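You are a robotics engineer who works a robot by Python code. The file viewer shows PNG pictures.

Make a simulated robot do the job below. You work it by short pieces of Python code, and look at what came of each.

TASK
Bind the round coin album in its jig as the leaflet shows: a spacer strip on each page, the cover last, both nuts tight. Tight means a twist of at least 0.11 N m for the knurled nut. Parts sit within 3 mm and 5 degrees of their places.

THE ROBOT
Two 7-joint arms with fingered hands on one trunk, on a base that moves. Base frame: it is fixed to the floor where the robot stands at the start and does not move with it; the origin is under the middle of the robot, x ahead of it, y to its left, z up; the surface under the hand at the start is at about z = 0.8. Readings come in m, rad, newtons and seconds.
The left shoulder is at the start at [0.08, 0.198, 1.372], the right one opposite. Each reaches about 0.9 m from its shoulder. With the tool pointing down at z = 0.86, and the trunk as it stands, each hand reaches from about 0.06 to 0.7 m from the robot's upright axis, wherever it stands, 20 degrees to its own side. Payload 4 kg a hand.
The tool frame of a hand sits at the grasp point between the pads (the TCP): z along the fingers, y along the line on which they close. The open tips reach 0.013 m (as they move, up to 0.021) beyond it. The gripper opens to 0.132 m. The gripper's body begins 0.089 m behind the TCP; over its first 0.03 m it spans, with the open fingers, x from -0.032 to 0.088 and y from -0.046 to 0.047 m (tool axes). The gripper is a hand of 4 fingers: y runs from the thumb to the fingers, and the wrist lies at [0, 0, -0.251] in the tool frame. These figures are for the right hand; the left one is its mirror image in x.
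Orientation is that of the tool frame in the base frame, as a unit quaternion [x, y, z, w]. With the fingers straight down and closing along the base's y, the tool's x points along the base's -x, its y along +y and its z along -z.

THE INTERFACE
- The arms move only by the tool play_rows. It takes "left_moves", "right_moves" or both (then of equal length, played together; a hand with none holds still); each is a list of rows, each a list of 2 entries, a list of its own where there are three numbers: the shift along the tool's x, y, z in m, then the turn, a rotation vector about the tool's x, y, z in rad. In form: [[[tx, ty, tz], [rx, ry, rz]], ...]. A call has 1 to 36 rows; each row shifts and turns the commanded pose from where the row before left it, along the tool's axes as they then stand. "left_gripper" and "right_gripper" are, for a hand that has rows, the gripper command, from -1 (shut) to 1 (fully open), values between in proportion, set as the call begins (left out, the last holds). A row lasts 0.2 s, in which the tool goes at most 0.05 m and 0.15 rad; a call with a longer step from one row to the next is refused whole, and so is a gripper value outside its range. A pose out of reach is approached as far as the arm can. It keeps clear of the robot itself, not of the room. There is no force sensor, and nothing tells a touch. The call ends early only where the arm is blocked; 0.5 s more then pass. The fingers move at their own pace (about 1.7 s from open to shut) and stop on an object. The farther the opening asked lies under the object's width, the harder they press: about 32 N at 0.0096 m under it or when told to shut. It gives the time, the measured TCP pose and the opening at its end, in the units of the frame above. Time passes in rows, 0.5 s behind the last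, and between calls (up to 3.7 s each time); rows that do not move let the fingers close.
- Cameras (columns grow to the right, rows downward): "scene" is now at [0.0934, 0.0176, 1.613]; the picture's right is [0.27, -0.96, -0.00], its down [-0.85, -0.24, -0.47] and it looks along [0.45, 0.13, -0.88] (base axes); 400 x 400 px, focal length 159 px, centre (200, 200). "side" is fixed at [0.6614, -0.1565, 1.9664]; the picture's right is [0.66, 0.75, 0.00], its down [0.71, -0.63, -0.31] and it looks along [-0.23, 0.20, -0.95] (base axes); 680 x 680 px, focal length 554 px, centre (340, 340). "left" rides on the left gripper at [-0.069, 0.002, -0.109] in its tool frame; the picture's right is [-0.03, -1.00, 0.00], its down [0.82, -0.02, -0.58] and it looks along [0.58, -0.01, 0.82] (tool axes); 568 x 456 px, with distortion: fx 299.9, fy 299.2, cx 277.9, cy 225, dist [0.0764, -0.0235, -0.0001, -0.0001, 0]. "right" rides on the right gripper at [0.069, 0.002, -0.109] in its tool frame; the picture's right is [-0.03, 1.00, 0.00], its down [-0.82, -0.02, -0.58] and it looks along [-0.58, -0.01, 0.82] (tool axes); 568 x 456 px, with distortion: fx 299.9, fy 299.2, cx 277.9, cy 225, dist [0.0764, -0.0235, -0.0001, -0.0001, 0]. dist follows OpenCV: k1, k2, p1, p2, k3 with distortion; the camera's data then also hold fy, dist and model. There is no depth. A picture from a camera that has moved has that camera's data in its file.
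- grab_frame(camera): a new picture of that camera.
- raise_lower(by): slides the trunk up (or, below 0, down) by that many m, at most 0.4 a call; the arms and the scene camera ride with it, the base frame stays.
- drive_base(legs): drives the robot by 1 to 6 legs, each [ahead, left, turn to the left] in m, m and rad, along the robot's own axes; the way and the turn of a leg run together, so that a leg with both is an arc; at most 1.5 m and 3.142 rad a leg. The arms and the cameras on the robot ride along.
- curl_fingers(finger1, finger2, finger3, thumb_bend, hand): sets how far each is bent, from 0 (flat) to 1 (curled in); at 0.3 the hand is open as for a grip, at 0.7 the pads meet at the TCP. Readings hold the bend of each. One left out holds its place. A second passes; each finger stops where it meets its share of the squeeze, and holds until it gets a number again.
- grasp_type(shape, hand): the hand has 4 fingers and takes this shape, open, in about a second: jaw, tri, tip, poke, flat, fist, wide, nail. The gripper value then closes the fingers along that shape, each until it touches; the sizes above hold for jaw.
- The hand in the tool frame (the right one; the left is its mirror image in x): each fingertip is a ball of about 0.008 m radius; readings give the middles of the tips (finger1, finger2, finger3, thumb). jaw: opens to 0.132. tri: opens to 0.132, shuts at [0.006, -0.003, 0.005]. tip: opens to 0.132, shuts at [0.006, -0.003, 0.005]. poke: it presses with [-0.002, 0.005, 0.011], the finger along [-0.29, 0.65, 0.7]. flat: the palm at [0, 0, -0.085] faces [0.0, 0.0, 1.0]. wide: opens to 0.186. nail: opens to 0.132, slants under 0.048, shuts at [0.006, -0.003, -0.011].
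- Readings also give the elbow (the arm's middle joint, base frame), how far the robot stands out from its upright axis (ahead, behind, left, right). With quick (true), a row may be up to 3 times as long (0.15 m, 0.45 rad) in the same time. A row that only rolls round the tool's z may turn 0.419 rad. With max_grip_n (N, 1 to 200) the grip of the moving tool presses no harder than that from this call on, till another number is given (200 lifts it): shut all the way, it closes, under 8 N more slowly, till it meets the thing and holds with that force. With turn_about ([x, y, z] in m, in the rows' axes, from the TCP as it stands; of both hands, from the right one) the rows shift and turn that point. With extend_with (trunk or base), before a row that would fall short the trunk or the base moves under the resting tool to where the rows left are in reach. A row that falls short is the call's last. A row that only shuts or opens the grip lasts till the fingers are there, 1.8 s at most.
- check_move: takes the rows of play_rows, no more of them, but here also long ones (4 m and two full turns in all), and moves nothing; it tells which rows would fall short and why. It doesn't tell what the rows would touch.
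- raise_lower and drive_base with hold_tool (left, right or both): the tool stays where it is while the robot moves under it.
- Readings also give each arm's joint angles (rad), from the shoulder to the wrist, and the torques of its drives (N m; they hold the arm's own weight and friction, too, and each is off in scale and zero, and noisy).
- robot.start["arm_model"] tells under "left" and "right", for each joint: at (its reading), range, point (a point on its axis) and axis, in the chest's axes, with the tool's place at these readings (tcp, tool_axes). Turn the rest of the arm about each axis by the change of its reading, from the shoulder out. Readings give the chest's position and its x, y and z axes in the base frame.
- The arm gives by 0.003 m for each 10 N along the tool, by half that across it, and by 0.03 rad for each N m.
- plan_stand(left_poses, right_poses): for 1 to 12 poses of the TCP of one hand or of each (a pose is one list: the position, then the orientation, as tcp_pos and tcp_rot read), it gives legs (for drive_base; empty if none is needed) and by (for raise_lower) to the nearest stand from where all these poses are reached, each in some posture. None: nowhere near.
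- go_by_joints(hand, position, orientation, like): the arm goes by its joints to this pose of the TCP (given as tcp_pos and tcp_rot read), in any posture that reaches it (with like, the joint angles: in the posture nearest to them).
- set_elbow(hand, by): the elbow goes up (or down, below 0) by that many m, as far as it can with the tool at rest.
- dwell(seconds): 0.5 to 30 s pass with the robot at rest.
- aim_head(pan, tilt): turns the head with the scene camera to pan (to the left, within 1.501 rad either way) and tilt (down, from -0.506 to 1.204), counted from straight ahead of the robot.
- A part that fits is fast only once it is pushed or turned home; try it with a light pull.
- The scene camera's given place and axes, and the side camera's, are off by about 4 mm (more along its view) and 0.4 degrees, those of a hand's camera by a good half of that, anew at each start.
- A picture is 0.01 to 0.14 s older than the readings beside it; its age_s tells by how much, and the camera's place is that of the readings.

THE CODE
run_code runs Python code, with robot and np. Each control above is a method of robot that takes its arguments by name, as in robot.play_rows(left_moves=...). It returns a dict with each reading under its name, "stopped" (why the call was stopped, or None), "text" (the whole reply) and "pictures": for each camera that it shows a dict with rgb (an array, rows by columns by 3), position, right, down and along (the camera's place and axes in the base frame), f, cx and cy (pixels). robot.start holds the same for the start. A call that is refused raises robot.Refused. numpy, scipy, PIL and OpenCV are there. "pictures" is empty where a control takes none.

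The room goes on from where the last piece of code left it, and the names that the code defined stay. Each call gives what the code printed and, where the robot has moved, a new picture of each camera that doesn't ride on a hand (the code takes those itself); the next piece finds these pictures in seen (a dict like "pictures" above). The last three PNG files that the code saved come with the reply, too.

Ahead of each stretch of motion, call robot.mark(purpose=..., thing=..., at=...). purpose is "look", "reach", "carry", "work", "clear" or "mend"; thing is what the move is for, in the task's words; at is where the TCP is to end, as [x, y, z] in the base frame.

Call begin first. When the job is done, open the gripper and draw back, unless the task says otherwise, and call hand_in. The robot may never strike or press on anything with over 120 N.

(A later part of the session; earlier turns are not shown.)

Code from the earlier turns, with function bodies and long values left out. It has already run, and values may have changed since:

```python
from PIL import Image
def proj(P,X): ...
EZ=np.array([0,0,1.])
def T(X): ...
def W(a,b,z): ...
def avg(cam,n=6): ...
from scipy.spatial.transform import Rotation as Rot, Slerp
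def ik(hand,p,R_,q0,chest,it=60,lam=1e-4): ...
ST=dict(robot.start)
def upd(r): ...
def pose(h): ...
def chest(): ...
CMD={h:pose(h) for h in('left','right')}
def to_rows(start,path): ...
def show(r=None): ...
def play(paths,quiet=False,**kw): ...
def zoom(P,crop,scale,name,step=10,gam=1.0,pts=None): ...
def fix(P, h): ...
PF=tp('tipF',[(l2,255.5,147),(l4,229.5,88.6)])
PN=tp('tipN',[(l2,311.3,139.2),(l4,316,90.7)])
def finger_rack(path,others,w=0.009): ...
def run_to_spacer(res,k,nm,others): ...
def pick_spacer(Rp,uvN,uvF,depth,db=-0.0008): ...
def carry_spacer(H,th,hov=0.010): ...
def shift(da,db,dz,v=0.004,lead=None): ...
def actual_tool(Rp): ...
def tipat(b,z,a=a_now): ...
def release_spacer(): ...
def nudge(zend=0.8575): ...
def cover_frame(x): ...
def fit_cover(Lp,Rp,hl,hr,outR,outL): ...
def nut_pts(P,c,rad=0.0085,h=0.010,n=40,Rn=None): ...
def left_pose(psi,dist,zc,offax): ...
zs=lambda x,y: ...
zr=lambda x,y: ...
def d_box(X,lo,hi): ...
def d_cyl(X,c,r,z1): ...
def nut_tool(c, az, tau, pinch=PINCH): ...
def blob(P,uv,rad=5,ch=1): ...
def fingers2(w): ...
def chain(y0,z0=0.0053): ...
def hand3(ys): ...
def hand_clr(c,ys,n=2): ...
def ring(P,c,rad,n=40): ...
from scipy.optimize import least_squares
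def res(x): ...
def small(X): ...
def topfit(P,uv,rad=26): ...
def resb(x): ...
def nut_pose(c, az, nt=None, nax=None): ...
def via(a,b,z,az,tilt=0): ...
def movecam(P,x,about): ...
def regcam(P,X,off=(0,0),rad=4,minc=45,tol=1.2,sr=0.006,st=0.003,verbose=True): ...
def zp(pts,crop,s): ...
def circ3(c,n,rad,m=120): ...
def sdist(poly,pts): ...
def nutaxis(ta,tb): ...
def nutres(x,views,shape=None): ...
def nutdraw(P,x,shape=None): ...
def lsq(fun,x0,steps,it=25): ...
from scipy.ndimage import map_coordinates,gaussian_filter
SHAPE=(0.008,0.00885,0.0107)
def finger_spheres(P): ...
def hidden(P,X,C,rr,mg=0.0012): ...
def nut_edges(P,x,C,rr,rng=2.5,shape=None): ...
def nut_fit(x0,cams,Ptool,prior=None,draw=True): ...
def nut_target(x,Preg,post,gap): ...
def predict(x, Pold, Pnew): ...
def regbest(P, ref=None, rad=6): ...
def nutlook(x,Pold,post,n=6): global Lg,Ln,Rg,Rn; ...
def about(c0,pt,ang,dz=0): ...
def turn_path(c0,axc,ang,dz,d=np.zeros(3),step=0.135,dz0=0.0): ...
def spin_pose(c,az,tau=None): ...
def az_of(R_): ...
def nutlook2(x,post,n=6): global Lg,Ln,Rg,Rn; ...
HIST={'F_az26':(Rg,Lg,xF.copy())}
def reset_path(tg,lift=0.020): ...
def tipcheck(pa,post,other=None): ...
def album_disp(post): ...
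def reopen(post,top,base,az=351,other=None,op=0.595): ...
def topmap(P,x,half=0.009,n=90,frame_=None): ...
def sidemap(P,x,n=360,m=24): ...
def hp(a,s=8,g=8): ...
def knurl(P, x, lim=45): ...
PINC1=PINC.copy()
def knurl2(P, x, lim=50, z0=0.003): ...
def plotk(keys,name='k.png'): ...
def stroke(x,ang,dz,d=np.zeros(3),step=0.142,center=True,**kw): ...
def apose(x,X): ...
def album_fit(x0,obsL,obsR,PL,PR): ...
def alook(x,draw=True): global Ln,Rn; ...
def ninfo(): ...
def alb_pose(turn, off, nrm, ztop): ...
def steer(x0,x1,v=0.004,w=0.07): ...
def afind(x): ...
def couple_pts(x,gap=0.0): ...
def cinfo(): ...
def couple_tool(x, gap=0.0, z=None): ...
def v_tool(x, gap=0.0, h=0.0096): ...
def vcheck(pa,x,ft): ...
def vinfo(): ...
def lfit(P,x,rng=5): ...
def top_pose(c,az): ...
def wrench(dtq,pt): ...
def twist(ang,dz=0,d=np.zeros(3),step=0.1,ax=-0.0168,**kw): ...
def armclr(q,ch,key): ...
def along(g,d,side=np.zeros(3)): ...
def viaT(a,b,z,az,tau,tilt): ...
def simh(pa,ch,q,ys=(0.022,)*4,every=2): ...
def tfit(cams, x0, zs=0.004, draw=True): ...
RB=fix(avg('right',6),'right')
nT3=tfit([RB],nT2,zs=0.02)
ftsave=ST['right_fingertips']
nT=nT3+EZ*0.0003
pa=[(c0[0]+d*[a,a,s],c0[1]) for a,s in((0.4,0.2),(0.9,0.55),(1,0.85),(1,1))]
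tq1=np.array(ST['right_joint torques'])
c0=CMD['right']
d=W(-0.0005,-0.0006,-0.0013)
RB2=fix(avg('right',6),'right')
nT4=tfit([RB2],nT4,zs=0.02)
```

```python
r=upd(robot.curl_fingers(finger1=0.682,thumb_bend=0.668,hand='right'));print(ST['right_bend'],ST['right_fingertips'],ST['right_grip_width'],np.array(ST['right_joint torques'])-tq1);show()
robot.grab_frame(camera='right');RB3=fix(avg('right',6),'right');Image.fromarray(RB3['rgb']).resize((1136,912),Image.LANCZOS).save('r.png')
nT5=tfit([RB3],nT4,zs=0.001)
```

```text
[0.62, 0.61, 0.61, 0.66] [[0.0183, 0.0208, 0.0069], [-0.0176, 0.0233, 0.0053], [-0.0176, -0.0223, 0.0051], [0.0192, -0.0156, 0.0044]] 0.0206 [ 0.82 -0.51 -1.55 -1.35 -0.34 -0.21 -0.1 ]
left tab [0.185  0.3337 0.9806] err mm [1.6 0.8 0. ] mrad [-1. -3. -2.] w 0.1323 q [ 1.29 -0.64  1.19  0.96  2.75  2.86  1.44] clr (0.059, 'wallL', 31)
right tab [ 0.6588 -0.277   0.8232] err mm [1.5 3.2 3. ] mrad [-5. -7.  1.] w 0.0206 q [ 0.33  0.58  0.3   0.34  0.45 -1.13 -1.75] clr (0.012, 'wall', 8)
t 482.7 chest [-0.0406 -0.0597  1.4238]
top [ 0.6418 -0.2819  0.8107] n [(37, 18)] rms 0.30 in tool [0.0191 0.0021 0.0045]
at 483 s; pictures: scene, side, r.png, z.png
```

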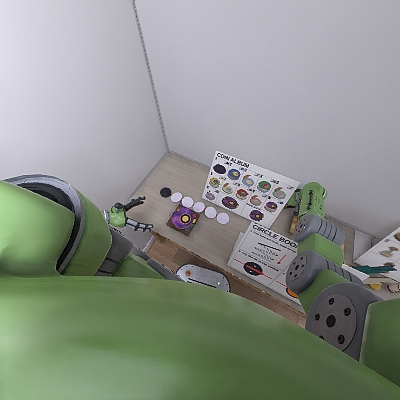

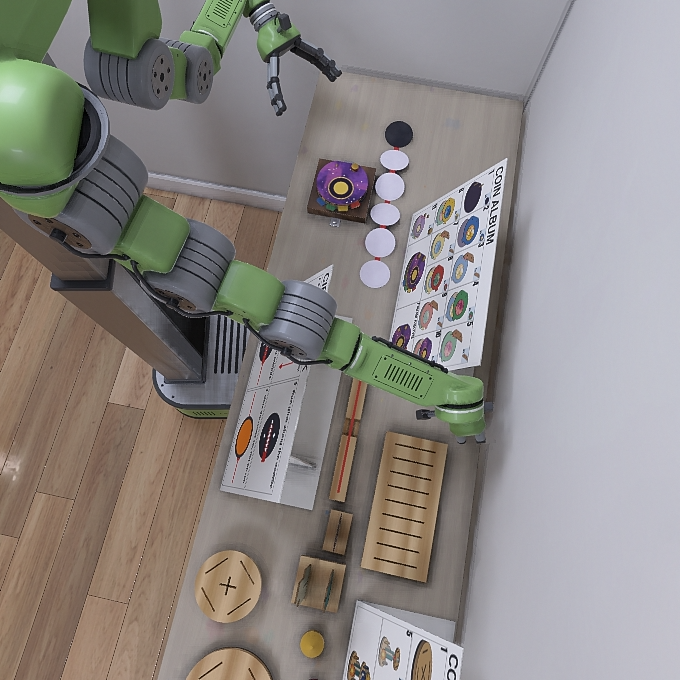

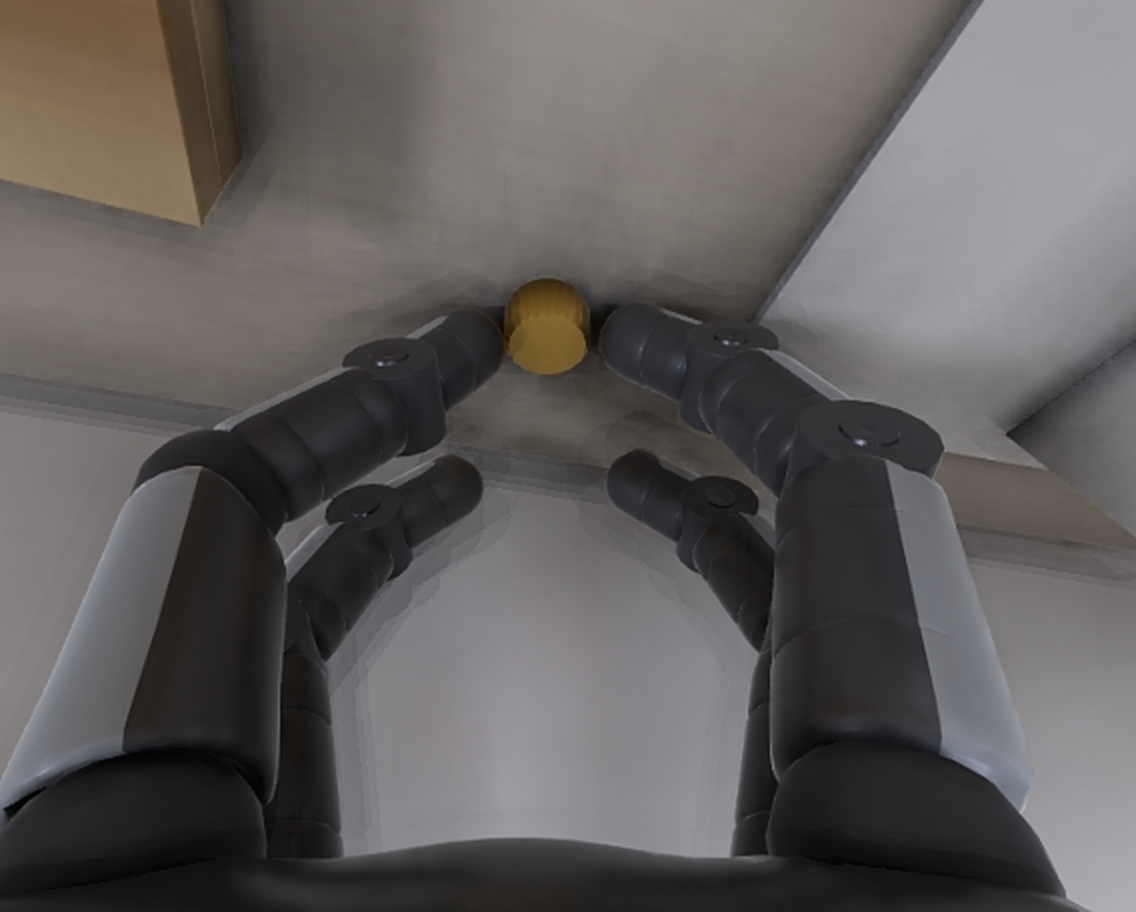

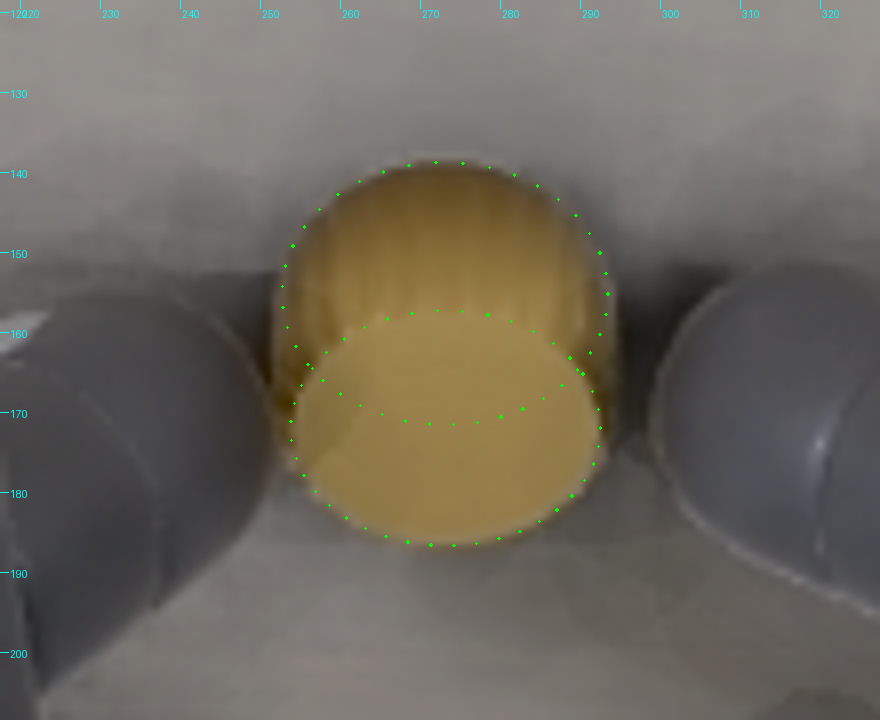

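```python
c0=CMD['right'];piv=c0[0]+c0[1]@np.array([0.0183,0.0208,0.013])
pa=[]
for s in(0.3,0.75,1.0):
    R_=c0[1]@Rot.from_rotvec([-0.045*s,0,0]).as_matrix();pa.append((piv+R_@c0[1].T@(c0[0]-piv)+EZ*0.0006*s,R_))
print(hand_clr(pa[-1],(0.02,0.023,0.023,0.016),3))
r=play({'right':pa},max_grip_n=13);print(ST['right_bend'],ST['right_fingertips'],ST['right_grip_width'],np.array(ST['right_joint torques'])-tq1)
robot.grab_frame(camera='right');RB3=fix(avg('right',6),'right');Image.fromarray(RB3['rgb']).resize((1136,912),Image.LANCZOS).save('r.png')
nT5=tfit([RB3],nT5,zs=0.001)
```

```text
[(0.0112, 'wall', 55), (0.0115, 'foot', 24), (0.0208, 'rack', 83)]
left tab [0.1851 0.3336 0.9806] err mm [1.6 0.7 0. ] mrad [-1. -3. -2.] w 0.1323 q [ 1.29 -0.64  1.19  0.96  2.75  2.86  1.44] clr (0.059, 'wallL', 31)
right tab [ 0.6583 -0.2813  0.8222] err mm [ 0.6 -0.7  2.3] mrad [ -5. -10.   7.] w 0.0199 q [ 0.35  0.64  0.24  0.31  0.51 -1.12 -1.81] clr (0.01, 'wall', 9)
t 483.8 chest [-0.0408 -0.0597  1.4238]
[0.62, 0.61, 0.61, 0.66] [[0.0173, 0.0202, 0.0064], [-0.0176, 0.0233, 0.0053], [-0.0176, -0.0223, 0.0051], [0.0192, -0.0156, 0.0044]] 0.0199 [ 0.66 -1.46 -2.08 -1.53 -0.23 -0.11 -0.13]
top [ 0.6408 -0.2809  0.8105] n [(38, 20)] rms 0.33 in tool [0.0185 0.0037 0.004 ]
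at 484 s; pictures: scene, side, r.png, z.png
```

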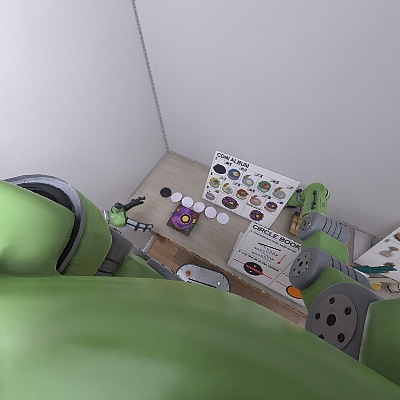

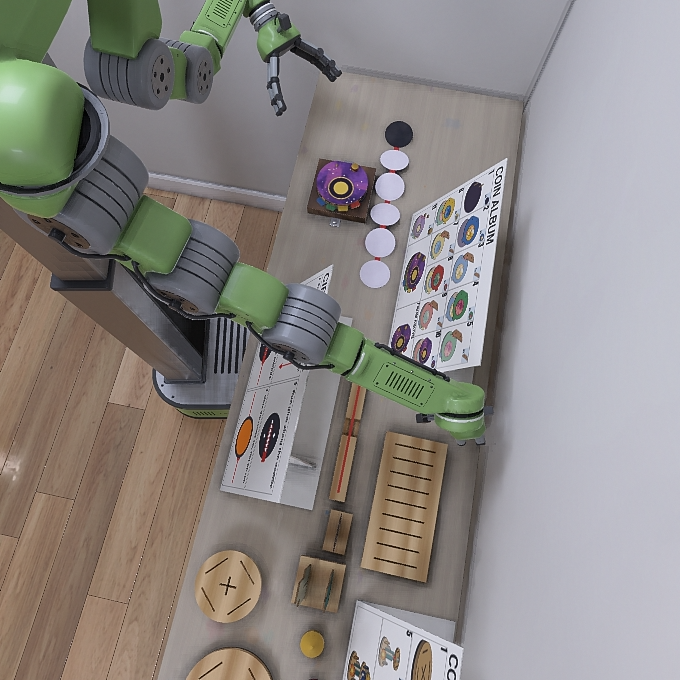

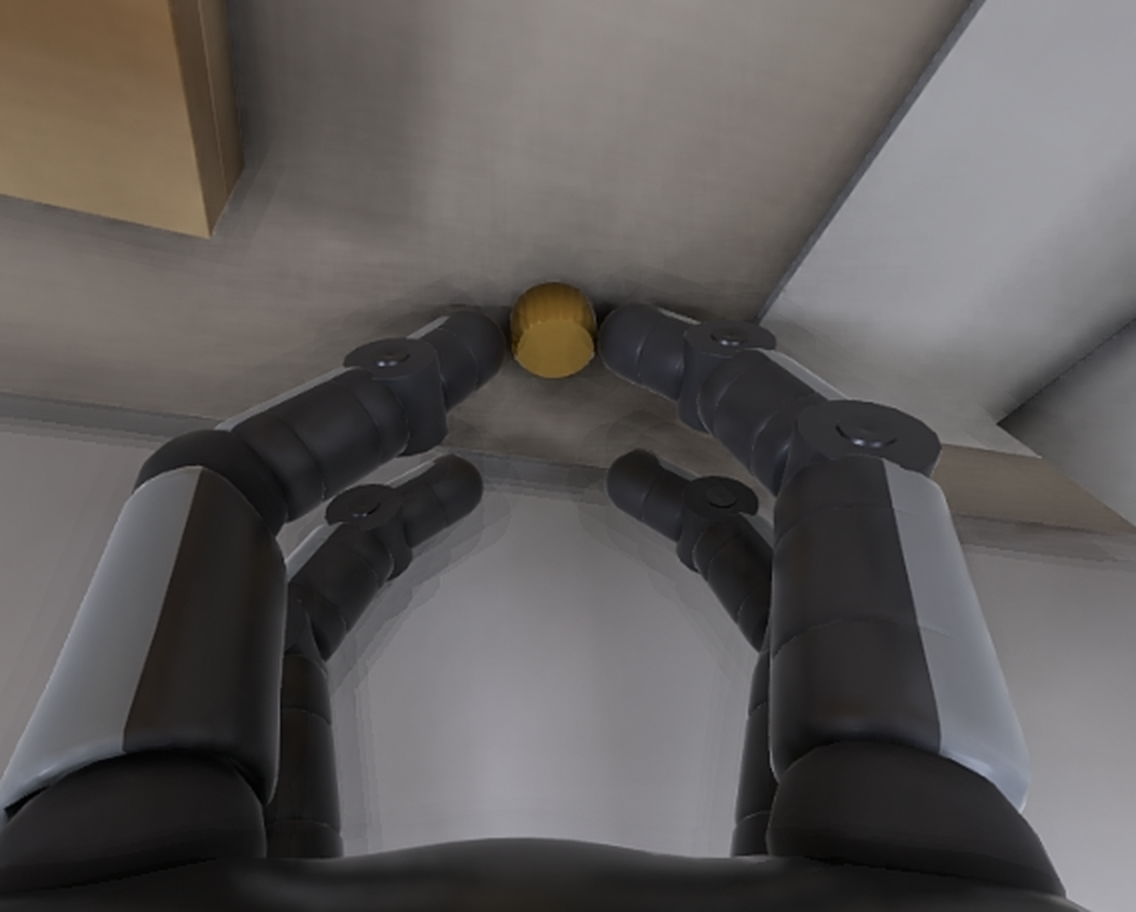

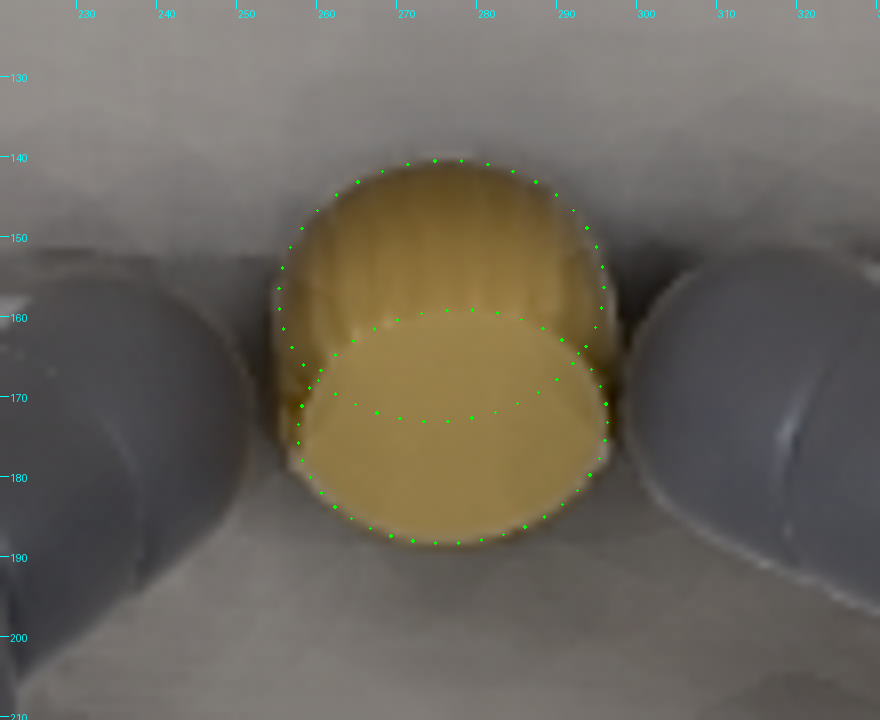

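```python
r=upd(robot.curl_fingers(finger1=0.684,thumb_bend=0.67,hand='right'));print(ST['right_bend'],ST['right_fingertips'],ST['right_grip_width'],np.array(ST['right_joint torques'])-tq1);show()
robot.grab_frame(camera='right');RB3=fix(avg('right',6),'right');Image.fromarray(RB3['rgb']).resize((1136,912),Image.LANCZOS).save('r.png')
nT5=tfit([RB3],nT5,zs=0.001)
```

```text
[0.64, 0.61, 0.61, 0.65] [[0.0184, 0.0181, 0.0077], [-0.0176, 0.0233, 0.0053], [-0.0176, -0.0223, 0.0051], [0.0199, -0.0134, 0.0035]] 0.0163 [ 0.46 -0.53 -2.14 -1.37 -0.21  0.   -0.12]
left tab [0.185  0.3336 0.9807] err mm [1.5 0.7 0.1] mrad [-1. -3. -2.] w 0.1323 q [ 1.29 -0.64  1.19  0.96  2.75  2.86  1.44] clr (0.059, 'wallL', 31)
right tab [ 0.6578 -0.2815  0.8221] err mm [ 0.1 -0.8  2.2] mrad [-7. -8.  6.] w 0.0163 q [ 0.35  0.64  0.24  0.31  0.51 -1.12 -1.81] clr (0.011, 'wall', 9)
t 485.0 chest [-0.0408 -0.0598  1.4238]
top [ 0.6415 -0.2821  0.8105] n [(30, 18)] rms 0.35 in tool [0.0176 0.0026 0.0043]
at 485 s; pictures: scene, side, r.png, z.png
```

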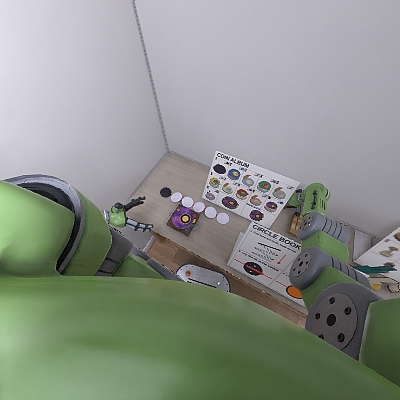

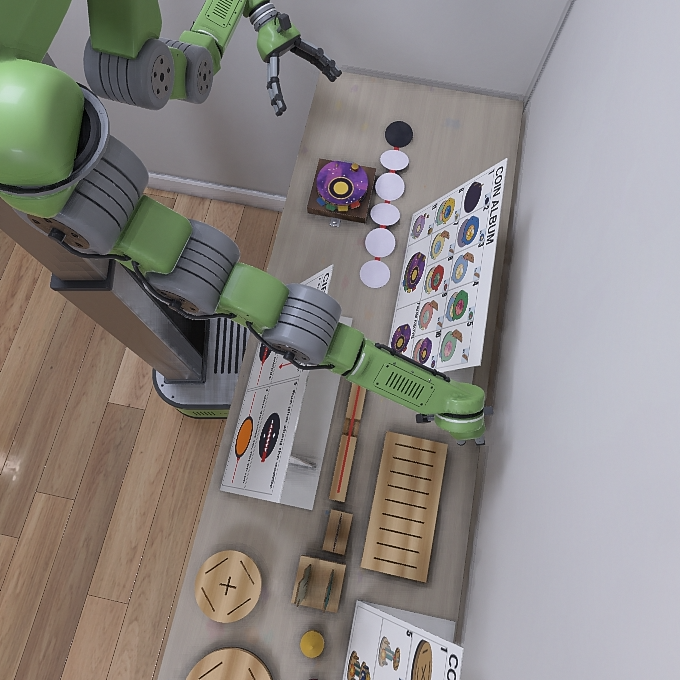

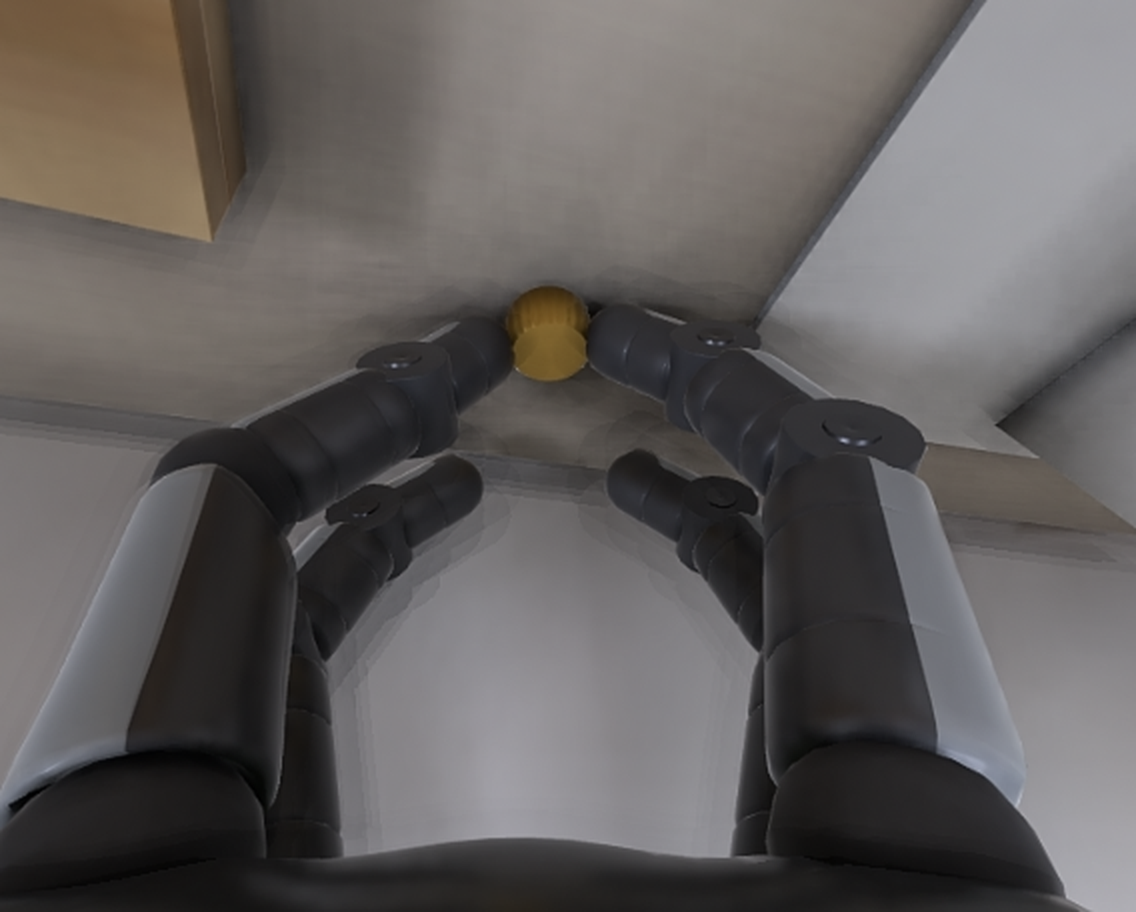

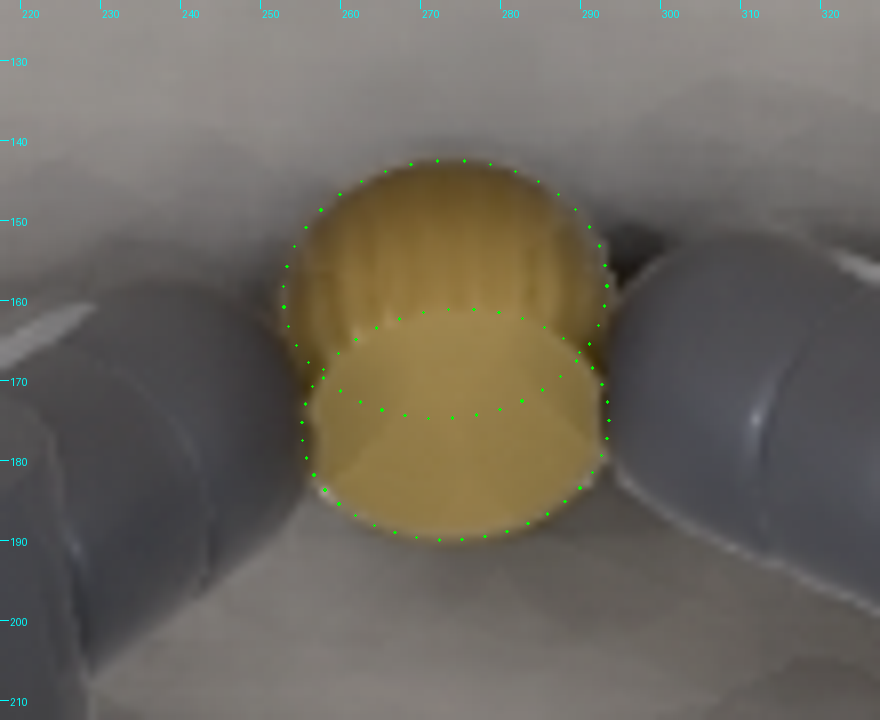

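```python
c0=CMD['right'];piv=c0[0]+c0[1]@np.array([0.0183,0.018,0.013]);pa=[]
for s in(0.35,0.8,1.0):
    R_=c0[1]@Rot.from_rotvec([-0.06*s,0,0]).as_matrix();pa.append((piv+R_@c0[1].T@(c0[0]-piv)+c0[1][:,1]*0.0012*s,R_))
c1=pa[-1];pa+=[(c1[0]+EZ*z+W(-0.15*z,0,0),c1[1]) for z in(0.001,0.004,0.009,0.016,0.022,0.025)]
print(hand_clr(c1,(0.018,0.023,0.023,0.014),3));assert robot.check_move(right_moves=to_rows(c0,pa))['text'].startswith('every')
robot.mark(purpose='carry',thing='second knurled nut',at=[float(v) for v in pa[-1][0]])
r=play({'right':pa});print(ST['right_bend'],ST['right_fingertips'],ST['right_grip_width'],np.array(ST['right_joint torques'])-tq1)
robot.grab_frame(camera='right');RB4=fix(avg('right',6),'right');Image.fromarray(RB4['rgb']).resize((1136,912),Image.LANCZOS).save('r.png')
xN=predict(np.r_[nT5,0,0],RB3,RB4);xN[3:]=0
def held(P,x0):
    C,rr=finger_spheres(P);x=np.array(x0[:5],float)
    for rng in(4.0,2.5,1.5):
        vs=[nut_edges(P,x,C,rr,rng)]
        def fun(y):
            e=nutres(y,vs,SHAPE);e=np.sign(e)*np.sqrt(2*0.16*(np.sqrt(1+e*e/0.16)-1));return np.r_[e,(y-x0[:5])/np.array([.003,.003,.003,.3,.3])]
        x,e,sd=lsq(fun,x,np.array([1e-4]*3+[5e-3]*2),it=10)
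    n=nutaxis(*x[3:5]);nt=(x[:3]-P['toolp'])@P['toolR'];na=n@P['toolR'];ft=np.array(ST['right_fingertips'])
    print('top',np.round(T(x[:3]),4),'tilt',np.round(np.degrees(x[3:5]),1),'n',[(len(v[1]),len(v[2])) for v in vs],'rms %.2f'%e.std(),'in tool',np.round(nt,4),np.round(na,3),'tips under top mm',np.round(1000*(nt-ft[[0,3]])@na,1))
    u0,v0=proj(P,x[:3]-n*0.005).astype(int);zoom(P,(u0-55,v0-45,u0+55,v0+45),8,'z.png',step=10,gam=0.7,pts=nutdraw(P,x,SHAPE));return x
xN=held(RB4,xN)
```

```text
[(0.0103, 'wall', 55), (0.0112, 'foot', 24), (0.0202, 'rack', 84)]
left tab [0.1854 0.3333 0.9807] err mm [1.9 0.4 0.1] mrad [-1. -3. -2.] w 0.1323 q [ 1.29 -0.64  1.19  0.96  2.75  2.86  1.43] clr (0.06, 'wallL', 31)
right tab [ 0.6547 -0.2789  0.844 ] err mm [0.6 1.2 0.1] mrad [  2. -10.   4.] w 0.0156 q [ 0.38  0.53  0.41  0.33  0.6  -1.25 -1.8 ] clr (0.014, 'wall', 9)
t 487.7 chest [-0.0401 -0.0601  1.4238]
[0.64, 0.61, 0.61, 0.68] [[0.0188, 0.0154, 0.0068], [-0.0176, 0.0233, 0.0053], [-0.0176, -0.0223, 0.0051], [0.0169, -0.0142, 0.0067]] 0.0156 [ 0.25  1.11 -0.19 -0.41  0.13  0.15 -0.09]
top [ 0.6412 -0.2818  0.831 ] tilt [-1.8 -5.8] n [(26, 19)] rms 0.38 in tool [0.0168 0.0011 0.0072] [-0.229  0.014 -0.973] tips under top mm [-0.1 -0.2]
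at 488 s; pictures: scene, side, r.png, z.png
```

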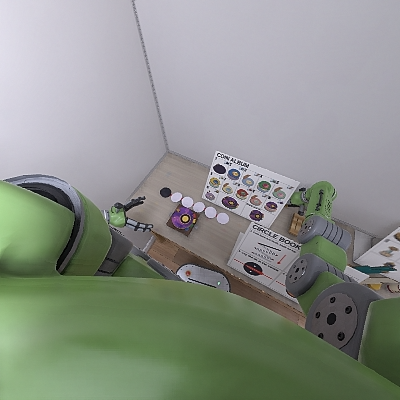

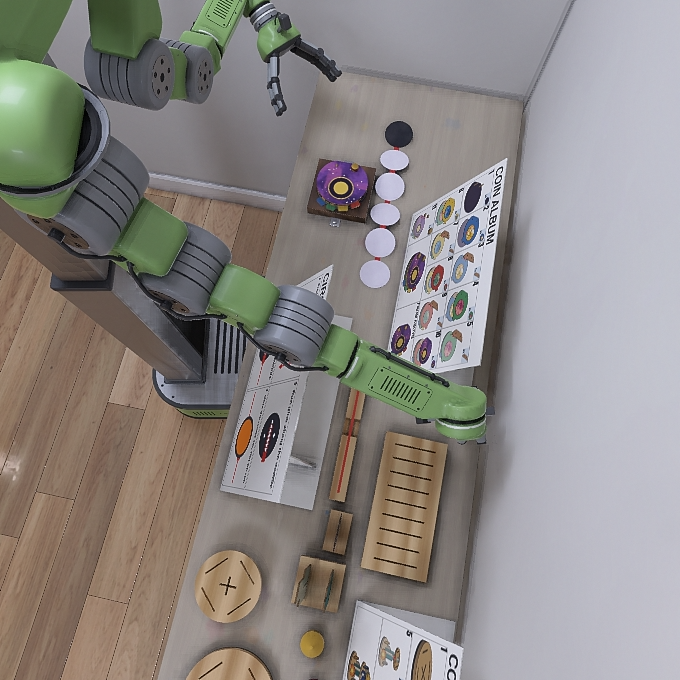

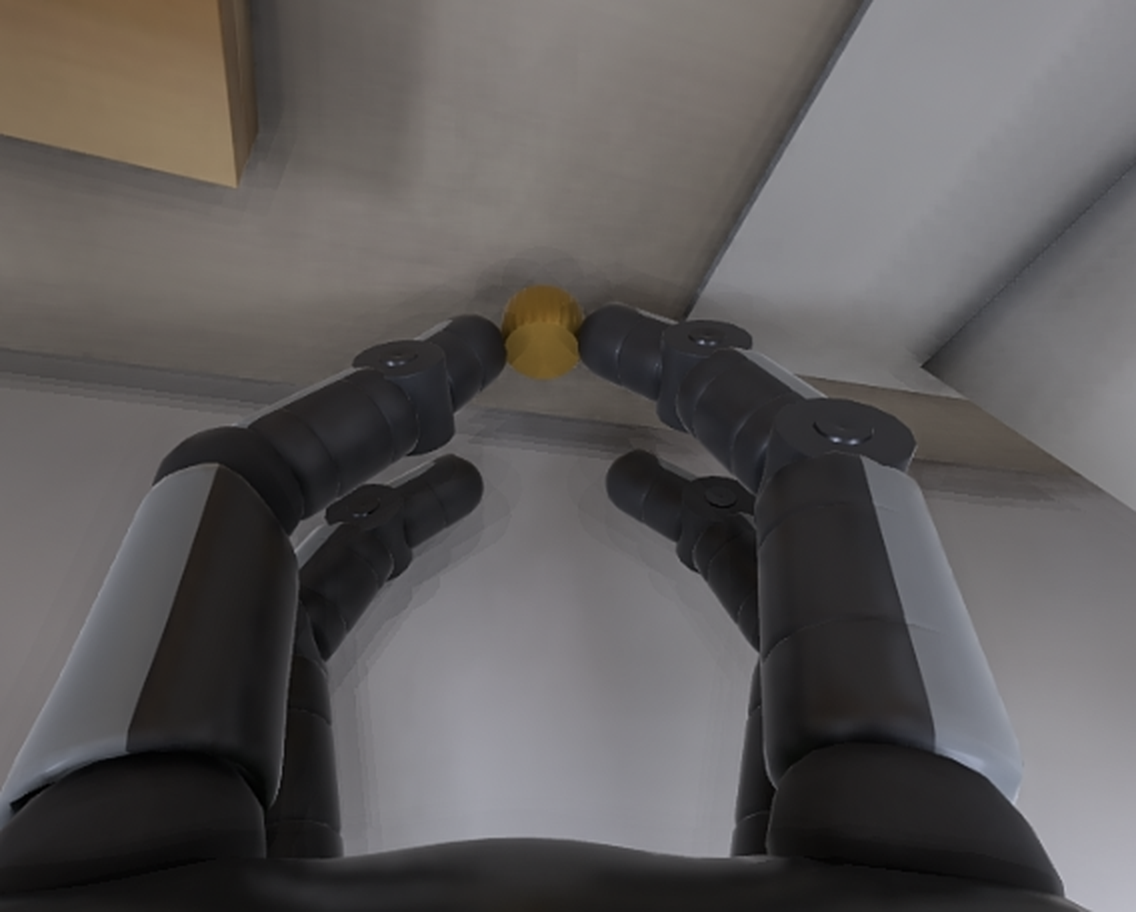

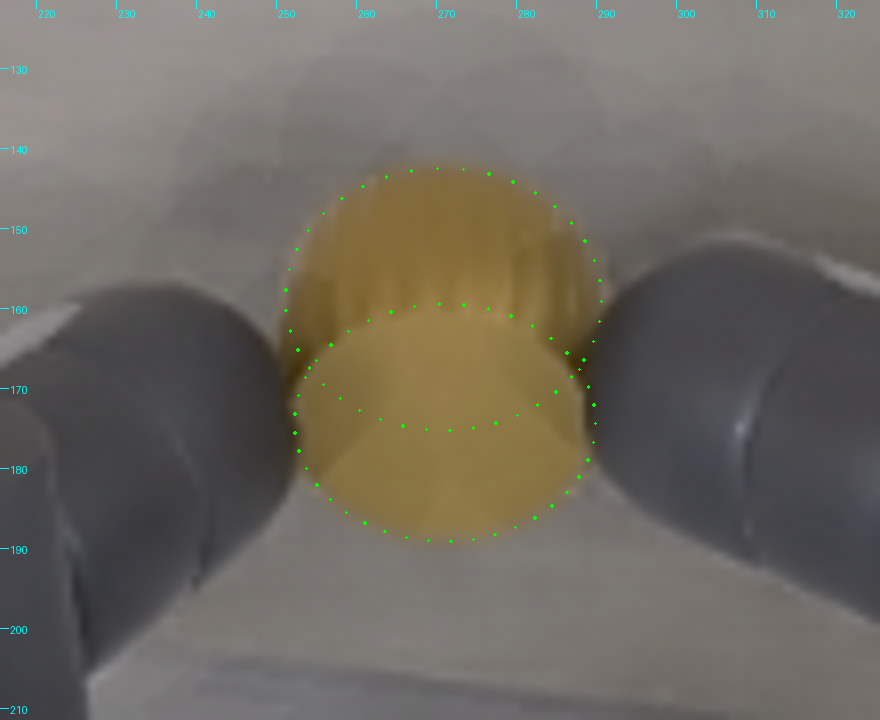

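```python
r_=robot.grab_frame(camera='right');print(r_['text'][:200],r_['taken'])
RB5=fix(avg('right',8),'right');xN2=held(RB5,xN)
ims=[]
for P in (RB3,RB4,RB5):
    zoom(P,(235,130,310,200),7,'/tmp/t.png',step=10,gam=0.7);ims.append(np.array(Image.open('/tmp/t.png').convert('RGB')))
Image.fromarray(np.hstack(ims)).save('c.png')
```

```text
taken 
top [ 0.6415 -0.2818  0.8307] tilt [-0.9 -6.5] n [(24, 19)] rms 0.32 in tool [0.0166 0.001  0.0075] [-0.24  -0.003 -0.971] tips under top mm [-0.1 -0.8]
at 488 s; pictures: z.png, t.png, c.png
```

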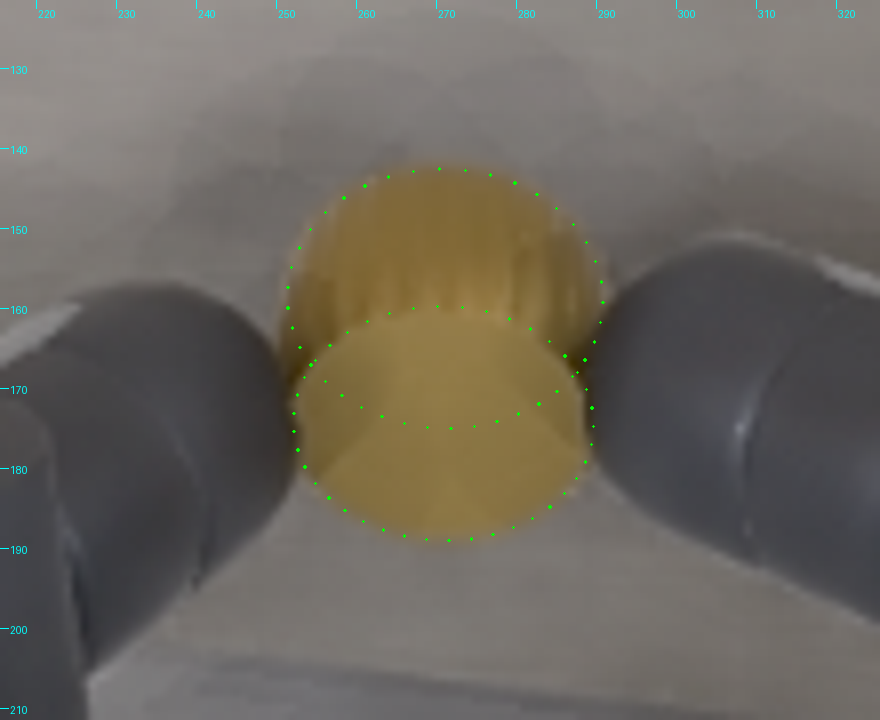

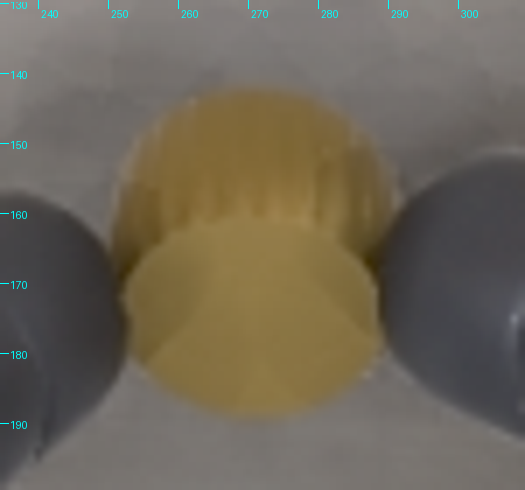

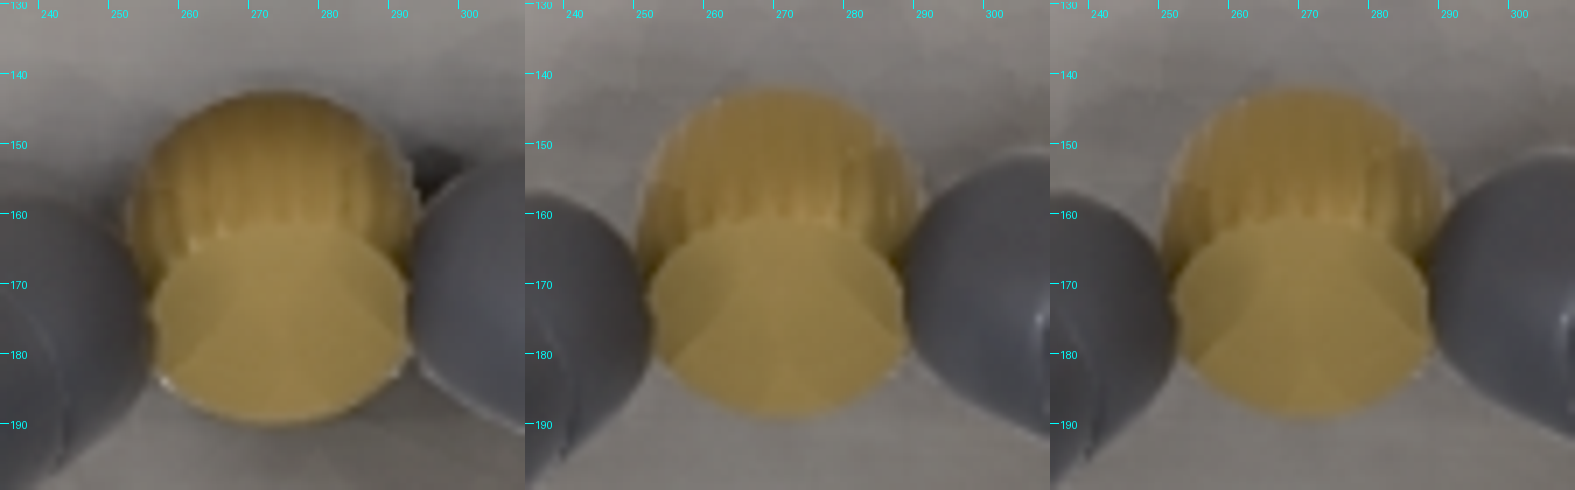

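```python
r=upd(robot.dwell(seconds=4));print(ST['right_fingertips'],ST['right_grip_width'],ST['right_bend'])
robot.grab_frame(camera='right');RB6=fix(avg('right',10),'right');xN3=held(RB6,xN2)
import cv2
def cmpnut(A,B,cen=(271,166),rad=26):
    f=lambda P:gaussian_filter(P['rgb'][...,0].astype(np.float32)-P['rgb'][...,2].astype(np.float32),0.7)
    a,b=f(A),f(B);yy,xx=np.mgrid[-rad:rad+1,-rad:rad+1]
    def res(p):
        X=cen[0]+p[0]+(1+p[2])*xx+p[4]*yy;Y=cen[1]+p[1]+(1+p[3])*yy-p[4]*xx
        return (p[5]*map_coordinates(b,[Y,X],order=3)-a[cen[1]-rad:cen[1]+rad+1,cen[0]-rad:cen[0]+rad+1])[np.abs(xx)<15]
    s=least_squares(res,[0,0,0,0,0,1.0],loss='soft_l1',f_scale=3);print('du dv su sv rot',np.round(s.x[:5],3))
cmpnut(RB5,RB6)
ims=[]
for P in (RB5,RB6):
    zoom(P,(235,130,310,200),8,'/tmp/t.png',step=10,gam=0.7);ims.append(np.array(Image.open('/tmp/t.png').convert('RGB')))
Image.fromarray(np.hstack(ims)).save('c.png')
```

```text
[[0.0179, 0.0191, 0.0083], [-0.0176, 0.0233, 0.0053], [-0.0176, -0.0223, 0.0051], [0.0174, -0.0118, 0.0049]] 0.0146 [0.63, 0.61, 0.61, 0.68]
top [ 0.6398 -0.2799  0.8309] tilt [-2.7 -0.9] n [(31, 18)] rms 0.32 in tool [0.0173 0.0034 0.0071] [-0.239  0.099 -0.966] tips under top mm [-0.2 -0.6]
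du dv su sv rot [ 0.728 -0.604 -0.338  0.006  0.144]
at 492 s; pictures: scene, side, z.png, t.png, c.png
```

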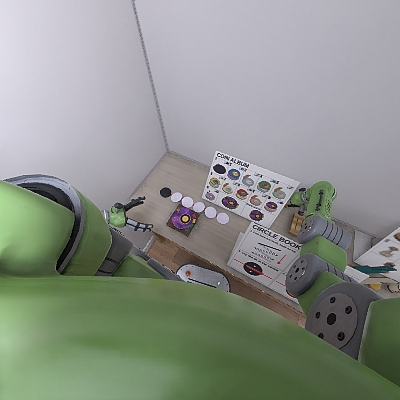

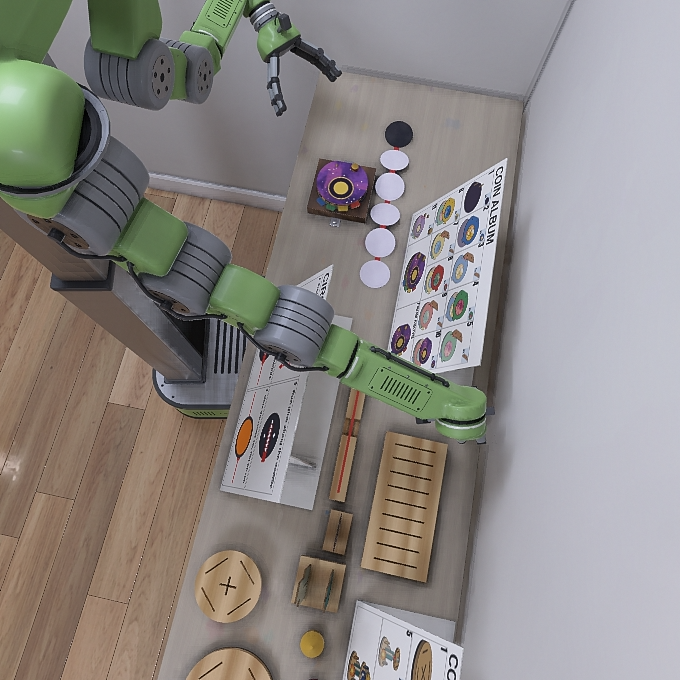

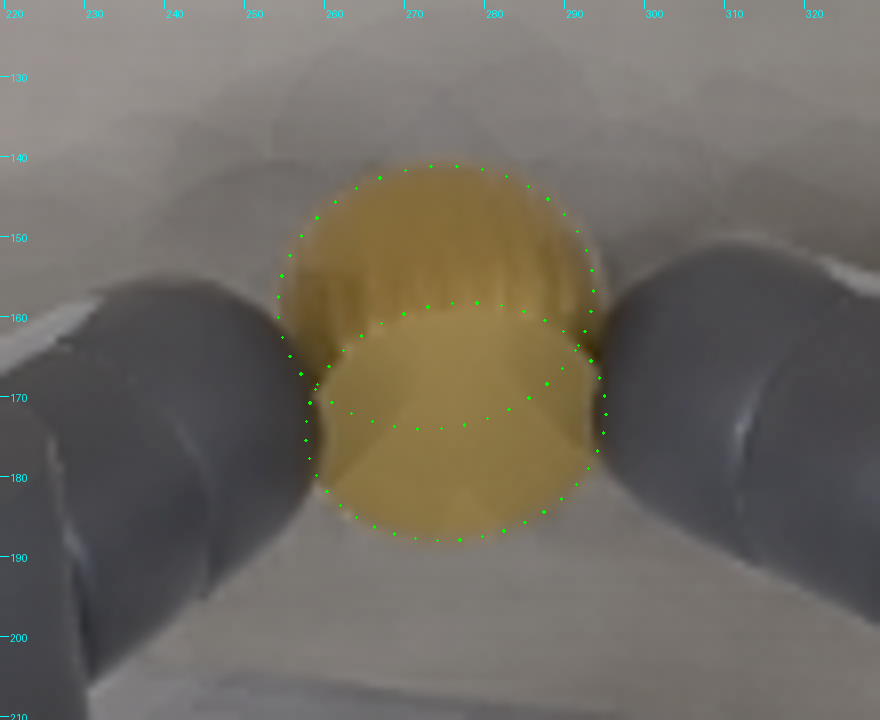

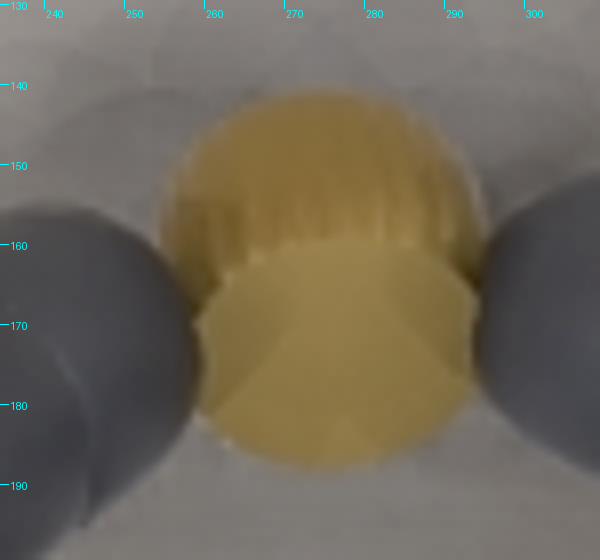

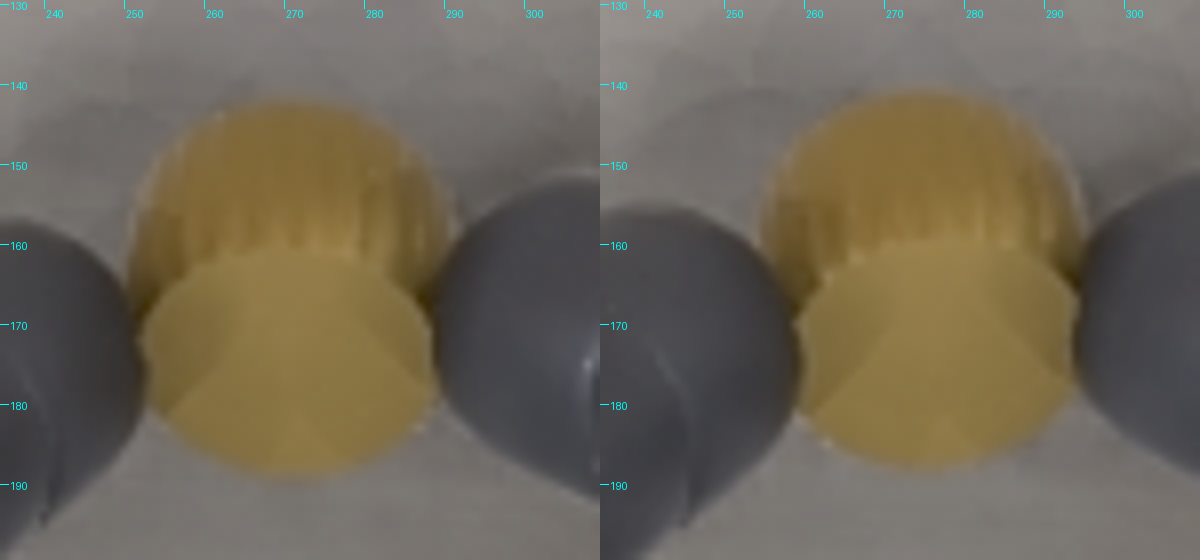

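```python
NT=np.array([0.0175,0.0034,0.0062]);NAX=np.array([-0.24,0.095,-0.966]);NAX/=np.linalg.norm(NAX)
def left_sph(dz=0,shift=np.zeros(3)):
    p,R_=pose('left');Pn,rr=hand3((0.074,)*4);Pn=Pn*[-1,1,1];return p+EZ*dz+shift+Pn@R_.T,rr
def lr_clr(c,ys,Ls):
    Pn,rr=hand3(ys);X=c[0]+Pn@c[1].T;D=np.linalg.norm(X[:,None]-Ls[0][None],axis=2)-rr[:,None]-Ls[1][None];i,j=np.unravel_index(D.argmin(),D.shape);return round(float(D.min()),3),int(i),int(j)
p,R_=pose('left');print('left tips',np.round(T(p+np.array(ST['left_fingertips'])@R_.T),3),'axes',np.round(T(R_.T),2))
chN=chest()
for dz in(-0.043,-0.06):
    ch=(chN[0]+EZ*dz,chN[1]);Ls=left_sph(dz);q=np.array([-0.95,0.35,0.64,0.56,0.45,-1.86,-2.7])
    for az in range(345,15,-30):
        c=nut_pose(np.r_[PN[:2],0.8626],np.radians(az));q,e=ik('right',c[0],c[1],q,ch,it=150);X=c[0]+np.array([[-0.018,0.023,0.005],[-0.018,-0.023,0.005]])@c[1].T
        print(dz,az,'e %.3f'%e,np.round(q,2),lr_clr(c,(0.019,0.023,0.023,0.012),Ls),'idle z',np.round(X[:,2]-0.009,4),'to far nut',np.round(np.linalg.norm((X-PF)[:,:2],axis=1),3))
Ls=left_sph(-0.043);print([(az,lr_clr(spin_pose(np.r_[PN[:2],0.8585],az),(0.025,0.014,0.014,0.025),Ls)) for az in range(345,15,-20)])
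print([(az,lr_clr(spin_pose(np.r_[PF[:2],0.8585],az),(0.074,0.014,0.014,0.074),Ls)[0]) for az in range(345,15,-20)])
```

```text
left tips [[0.243 0.381 0.993]
 [0.229 0.393 0.963]
 [0.134 0.28  0.963]
 [0.149 0.269 0.993]] axes [[-0.4   0.34 -0.85]
 [ 0.65  0.76  0.  ]
 [ 0.65 -0.55 -0.52]]
-0.043 345 e 0.000 [-0.92  0.6   0.49  0.33  0.83 -1.9  -2.74] (0.062, 67, 0) idle z [0.8651 0.8608] to far nut [0.082 0.078]
-0.043 315 e 0.000 [-0.9   0.41  0.69  0.37  0.82 -1.8  -2.3 ] (0.067, 39, 72) idle z [0.8651 0.8608] to far nut [0.082 0.066]
-0.043 285 e 0.000 [-0.9   0.23  0.86  0.43  0.74 -1.67 -1.83] (0.062, 39, 72) idle z [0.8651 0.8608] to far nut [0.076 0.049]
-0.043 255 e 0.000 [-0.93  0.08  0.98  0.47  0.6  -1.56 -1.32] (0.071, 17, 72) idle z [0.8651 0.8608] to far nut [0.066 0.028]
-0.043 225 e 0.000 [-0.98  0.01  1.06  0.46  0.43 -1.51 -0.74] (0.066, 20, 72) idle z [0.8651 0.8608] to far nut [0.05  0.006]
-0.043 195 e 0.000 [-1.04  0.03  1.09  0.39  0.3  -1.54 -0.12] (0.037, 105, 72) idle z [0.8651 0.8608] to far nut [0.032 0.017]
-0.043 165 e 0.000 [-1.08  0.13  1.05  0.27  0.24 -1.63  0.49] (0.007, 105, 72) idle z [0.8651 0.8608] to far nut [0.012 0.038]
-0.043 135 e 0.000 [-1.1   0.31  0.95  0.13  0.26 -1.72  1.08] (0.027, 105, 72) idle z [0.8651 0.8608] to far nut [0.012 0.057]
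-0.043 105 e 0.000 [-1.09  0.52  0.76  0.06  0.36 -1.81  1.62] (0.027, 105, 0) idle z [0.8651 0.8608] to far nut [0.032 0.073]
-0.043 75 e 0.000 [-1.06  0.71  0.52  0.06  0.48 -1.86  2.12] (0.026, 105, 0) idle z [0.8651 0.8608] to far nut [0.051 0.083]
-0.043 45 e 0.000 [-1.01  0.84  0.37  0.05  0.59 -1.84  2.57] (0.051, 67, 72) idle z [0.8651 0.8608] to far nut [0.066 0.087]
-0.06 345 e 0.000 [-0.92  0.56  0.57  0.34  0.86 -1.97 -2.7 ] (0.058, 63, 0) idle z [0.8651 0.8608] to far nut [0.082 0.078]
-0.06 315 e 0.000 [-0.9   0.38  0.75  0.38  0.85 -1.85 -2.26] (0.063, 39, 72) idle z [0.8651 0.8608] to far nut [0.082 0.066]
-0.06 285 e 0.000 [-0.9   0.21  0.91  0.43  0.76 -1.73 -1.8 ] (0.059, 39, 72) idle z [0.8651 0.8608] to far nut [0.076 0.049]
-0.06 255 e 0.000 [-0.93  0.07  1.03  0.47  0.62 -1.61 -1.29] (0.066, 15, 72) idle z [0.8651 0.8608] to far nut [0.066 0.028]
-0.06 225 e 0.000 [-0.98 -0.01  1.11  0.47  0.45 -1.56 -0.72] (0.065, 18, 72) idle z [0.8651 0.8608] to far nut [0.05  0.006]
-0.06 195 e 0.000 [-1.04  0.01  1.14  0.4   0.32 -1.58 -0.11] (0.043, 105, 72) idle z [0.8651 0.8608] to far nut [0.032 0.017]
-0.06 165 e 0.000 [-1.08  0.11  1.11  0.28  0.26 -1.67  0.5 ] (0.016, 105, 72) idle z [0.8651 0.8608] to far nut [0.012 0.038]
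-0.06 135 e 0.000 [-1.1   0.29  1.02  0.12  0.29 -1.77  1.09] (0.032, 105, 73) idle z [0.8651 0.8608] to far nut [0.012 0.057]
-0.06 105 e 0.000 [-1.09  0.49  0.83  0.06  0.38 -1.86  1.64] (0.033, 105, 0) idle z [0.8651 0.8608] to far nut [0.032 0.073]
-0.06 75 e 0.000 [-1.06  0.67  0.62  0.06  0.51 -1.93  2.15] (0.032, 105, 0) idle z [0.8651 0.8608] to far nut [0.051 0.083]
-0.06 45 e 0.000 [-1.01  0.77  0.49  0.06  0.63 -1.92  2.61] (0.047, 63, 72) idle z [0.8651 0.8608] to far nut [0.066 0.087]
[(345, (0.077, 69, 0)), (325, (0.076, 100, 72)), (305, (0.068, 47, 72)), (285, (0.063, 46, 72)), (265, (0.063, 100, 72)), (245, (0.056, 19, 72)), (225, (0.053, 19, 72)), (205, (0.046, 105, 72)), (185, (0.027, 105, 72)), (165, (0.024, 105, 72)), (145, (0.038, 105, 73)), (125, (0.048, 105, 0)), (105, (0.035, 105, 0)), (85, (0.039, 105, 0)), (65, (0.057, 105, 0)), (45, (0.066, 70, 72)), (25, (0.07, 91, 0))]
[(345, 0.095), (325, 0.102), (305, 0.101), (285, 0.101), (265, 0.091), (245, 0.08), (225, 0.083), (205, 0.075), (185, 0.063), (165, 0.062), (145, 0.062), (125, 0.048), (105, 0.049), (85, 0.065), (65, 0.068), (45, 0.066), (25, 0.077)]
at 492 s; pictures: none, as the robot has not moved
```

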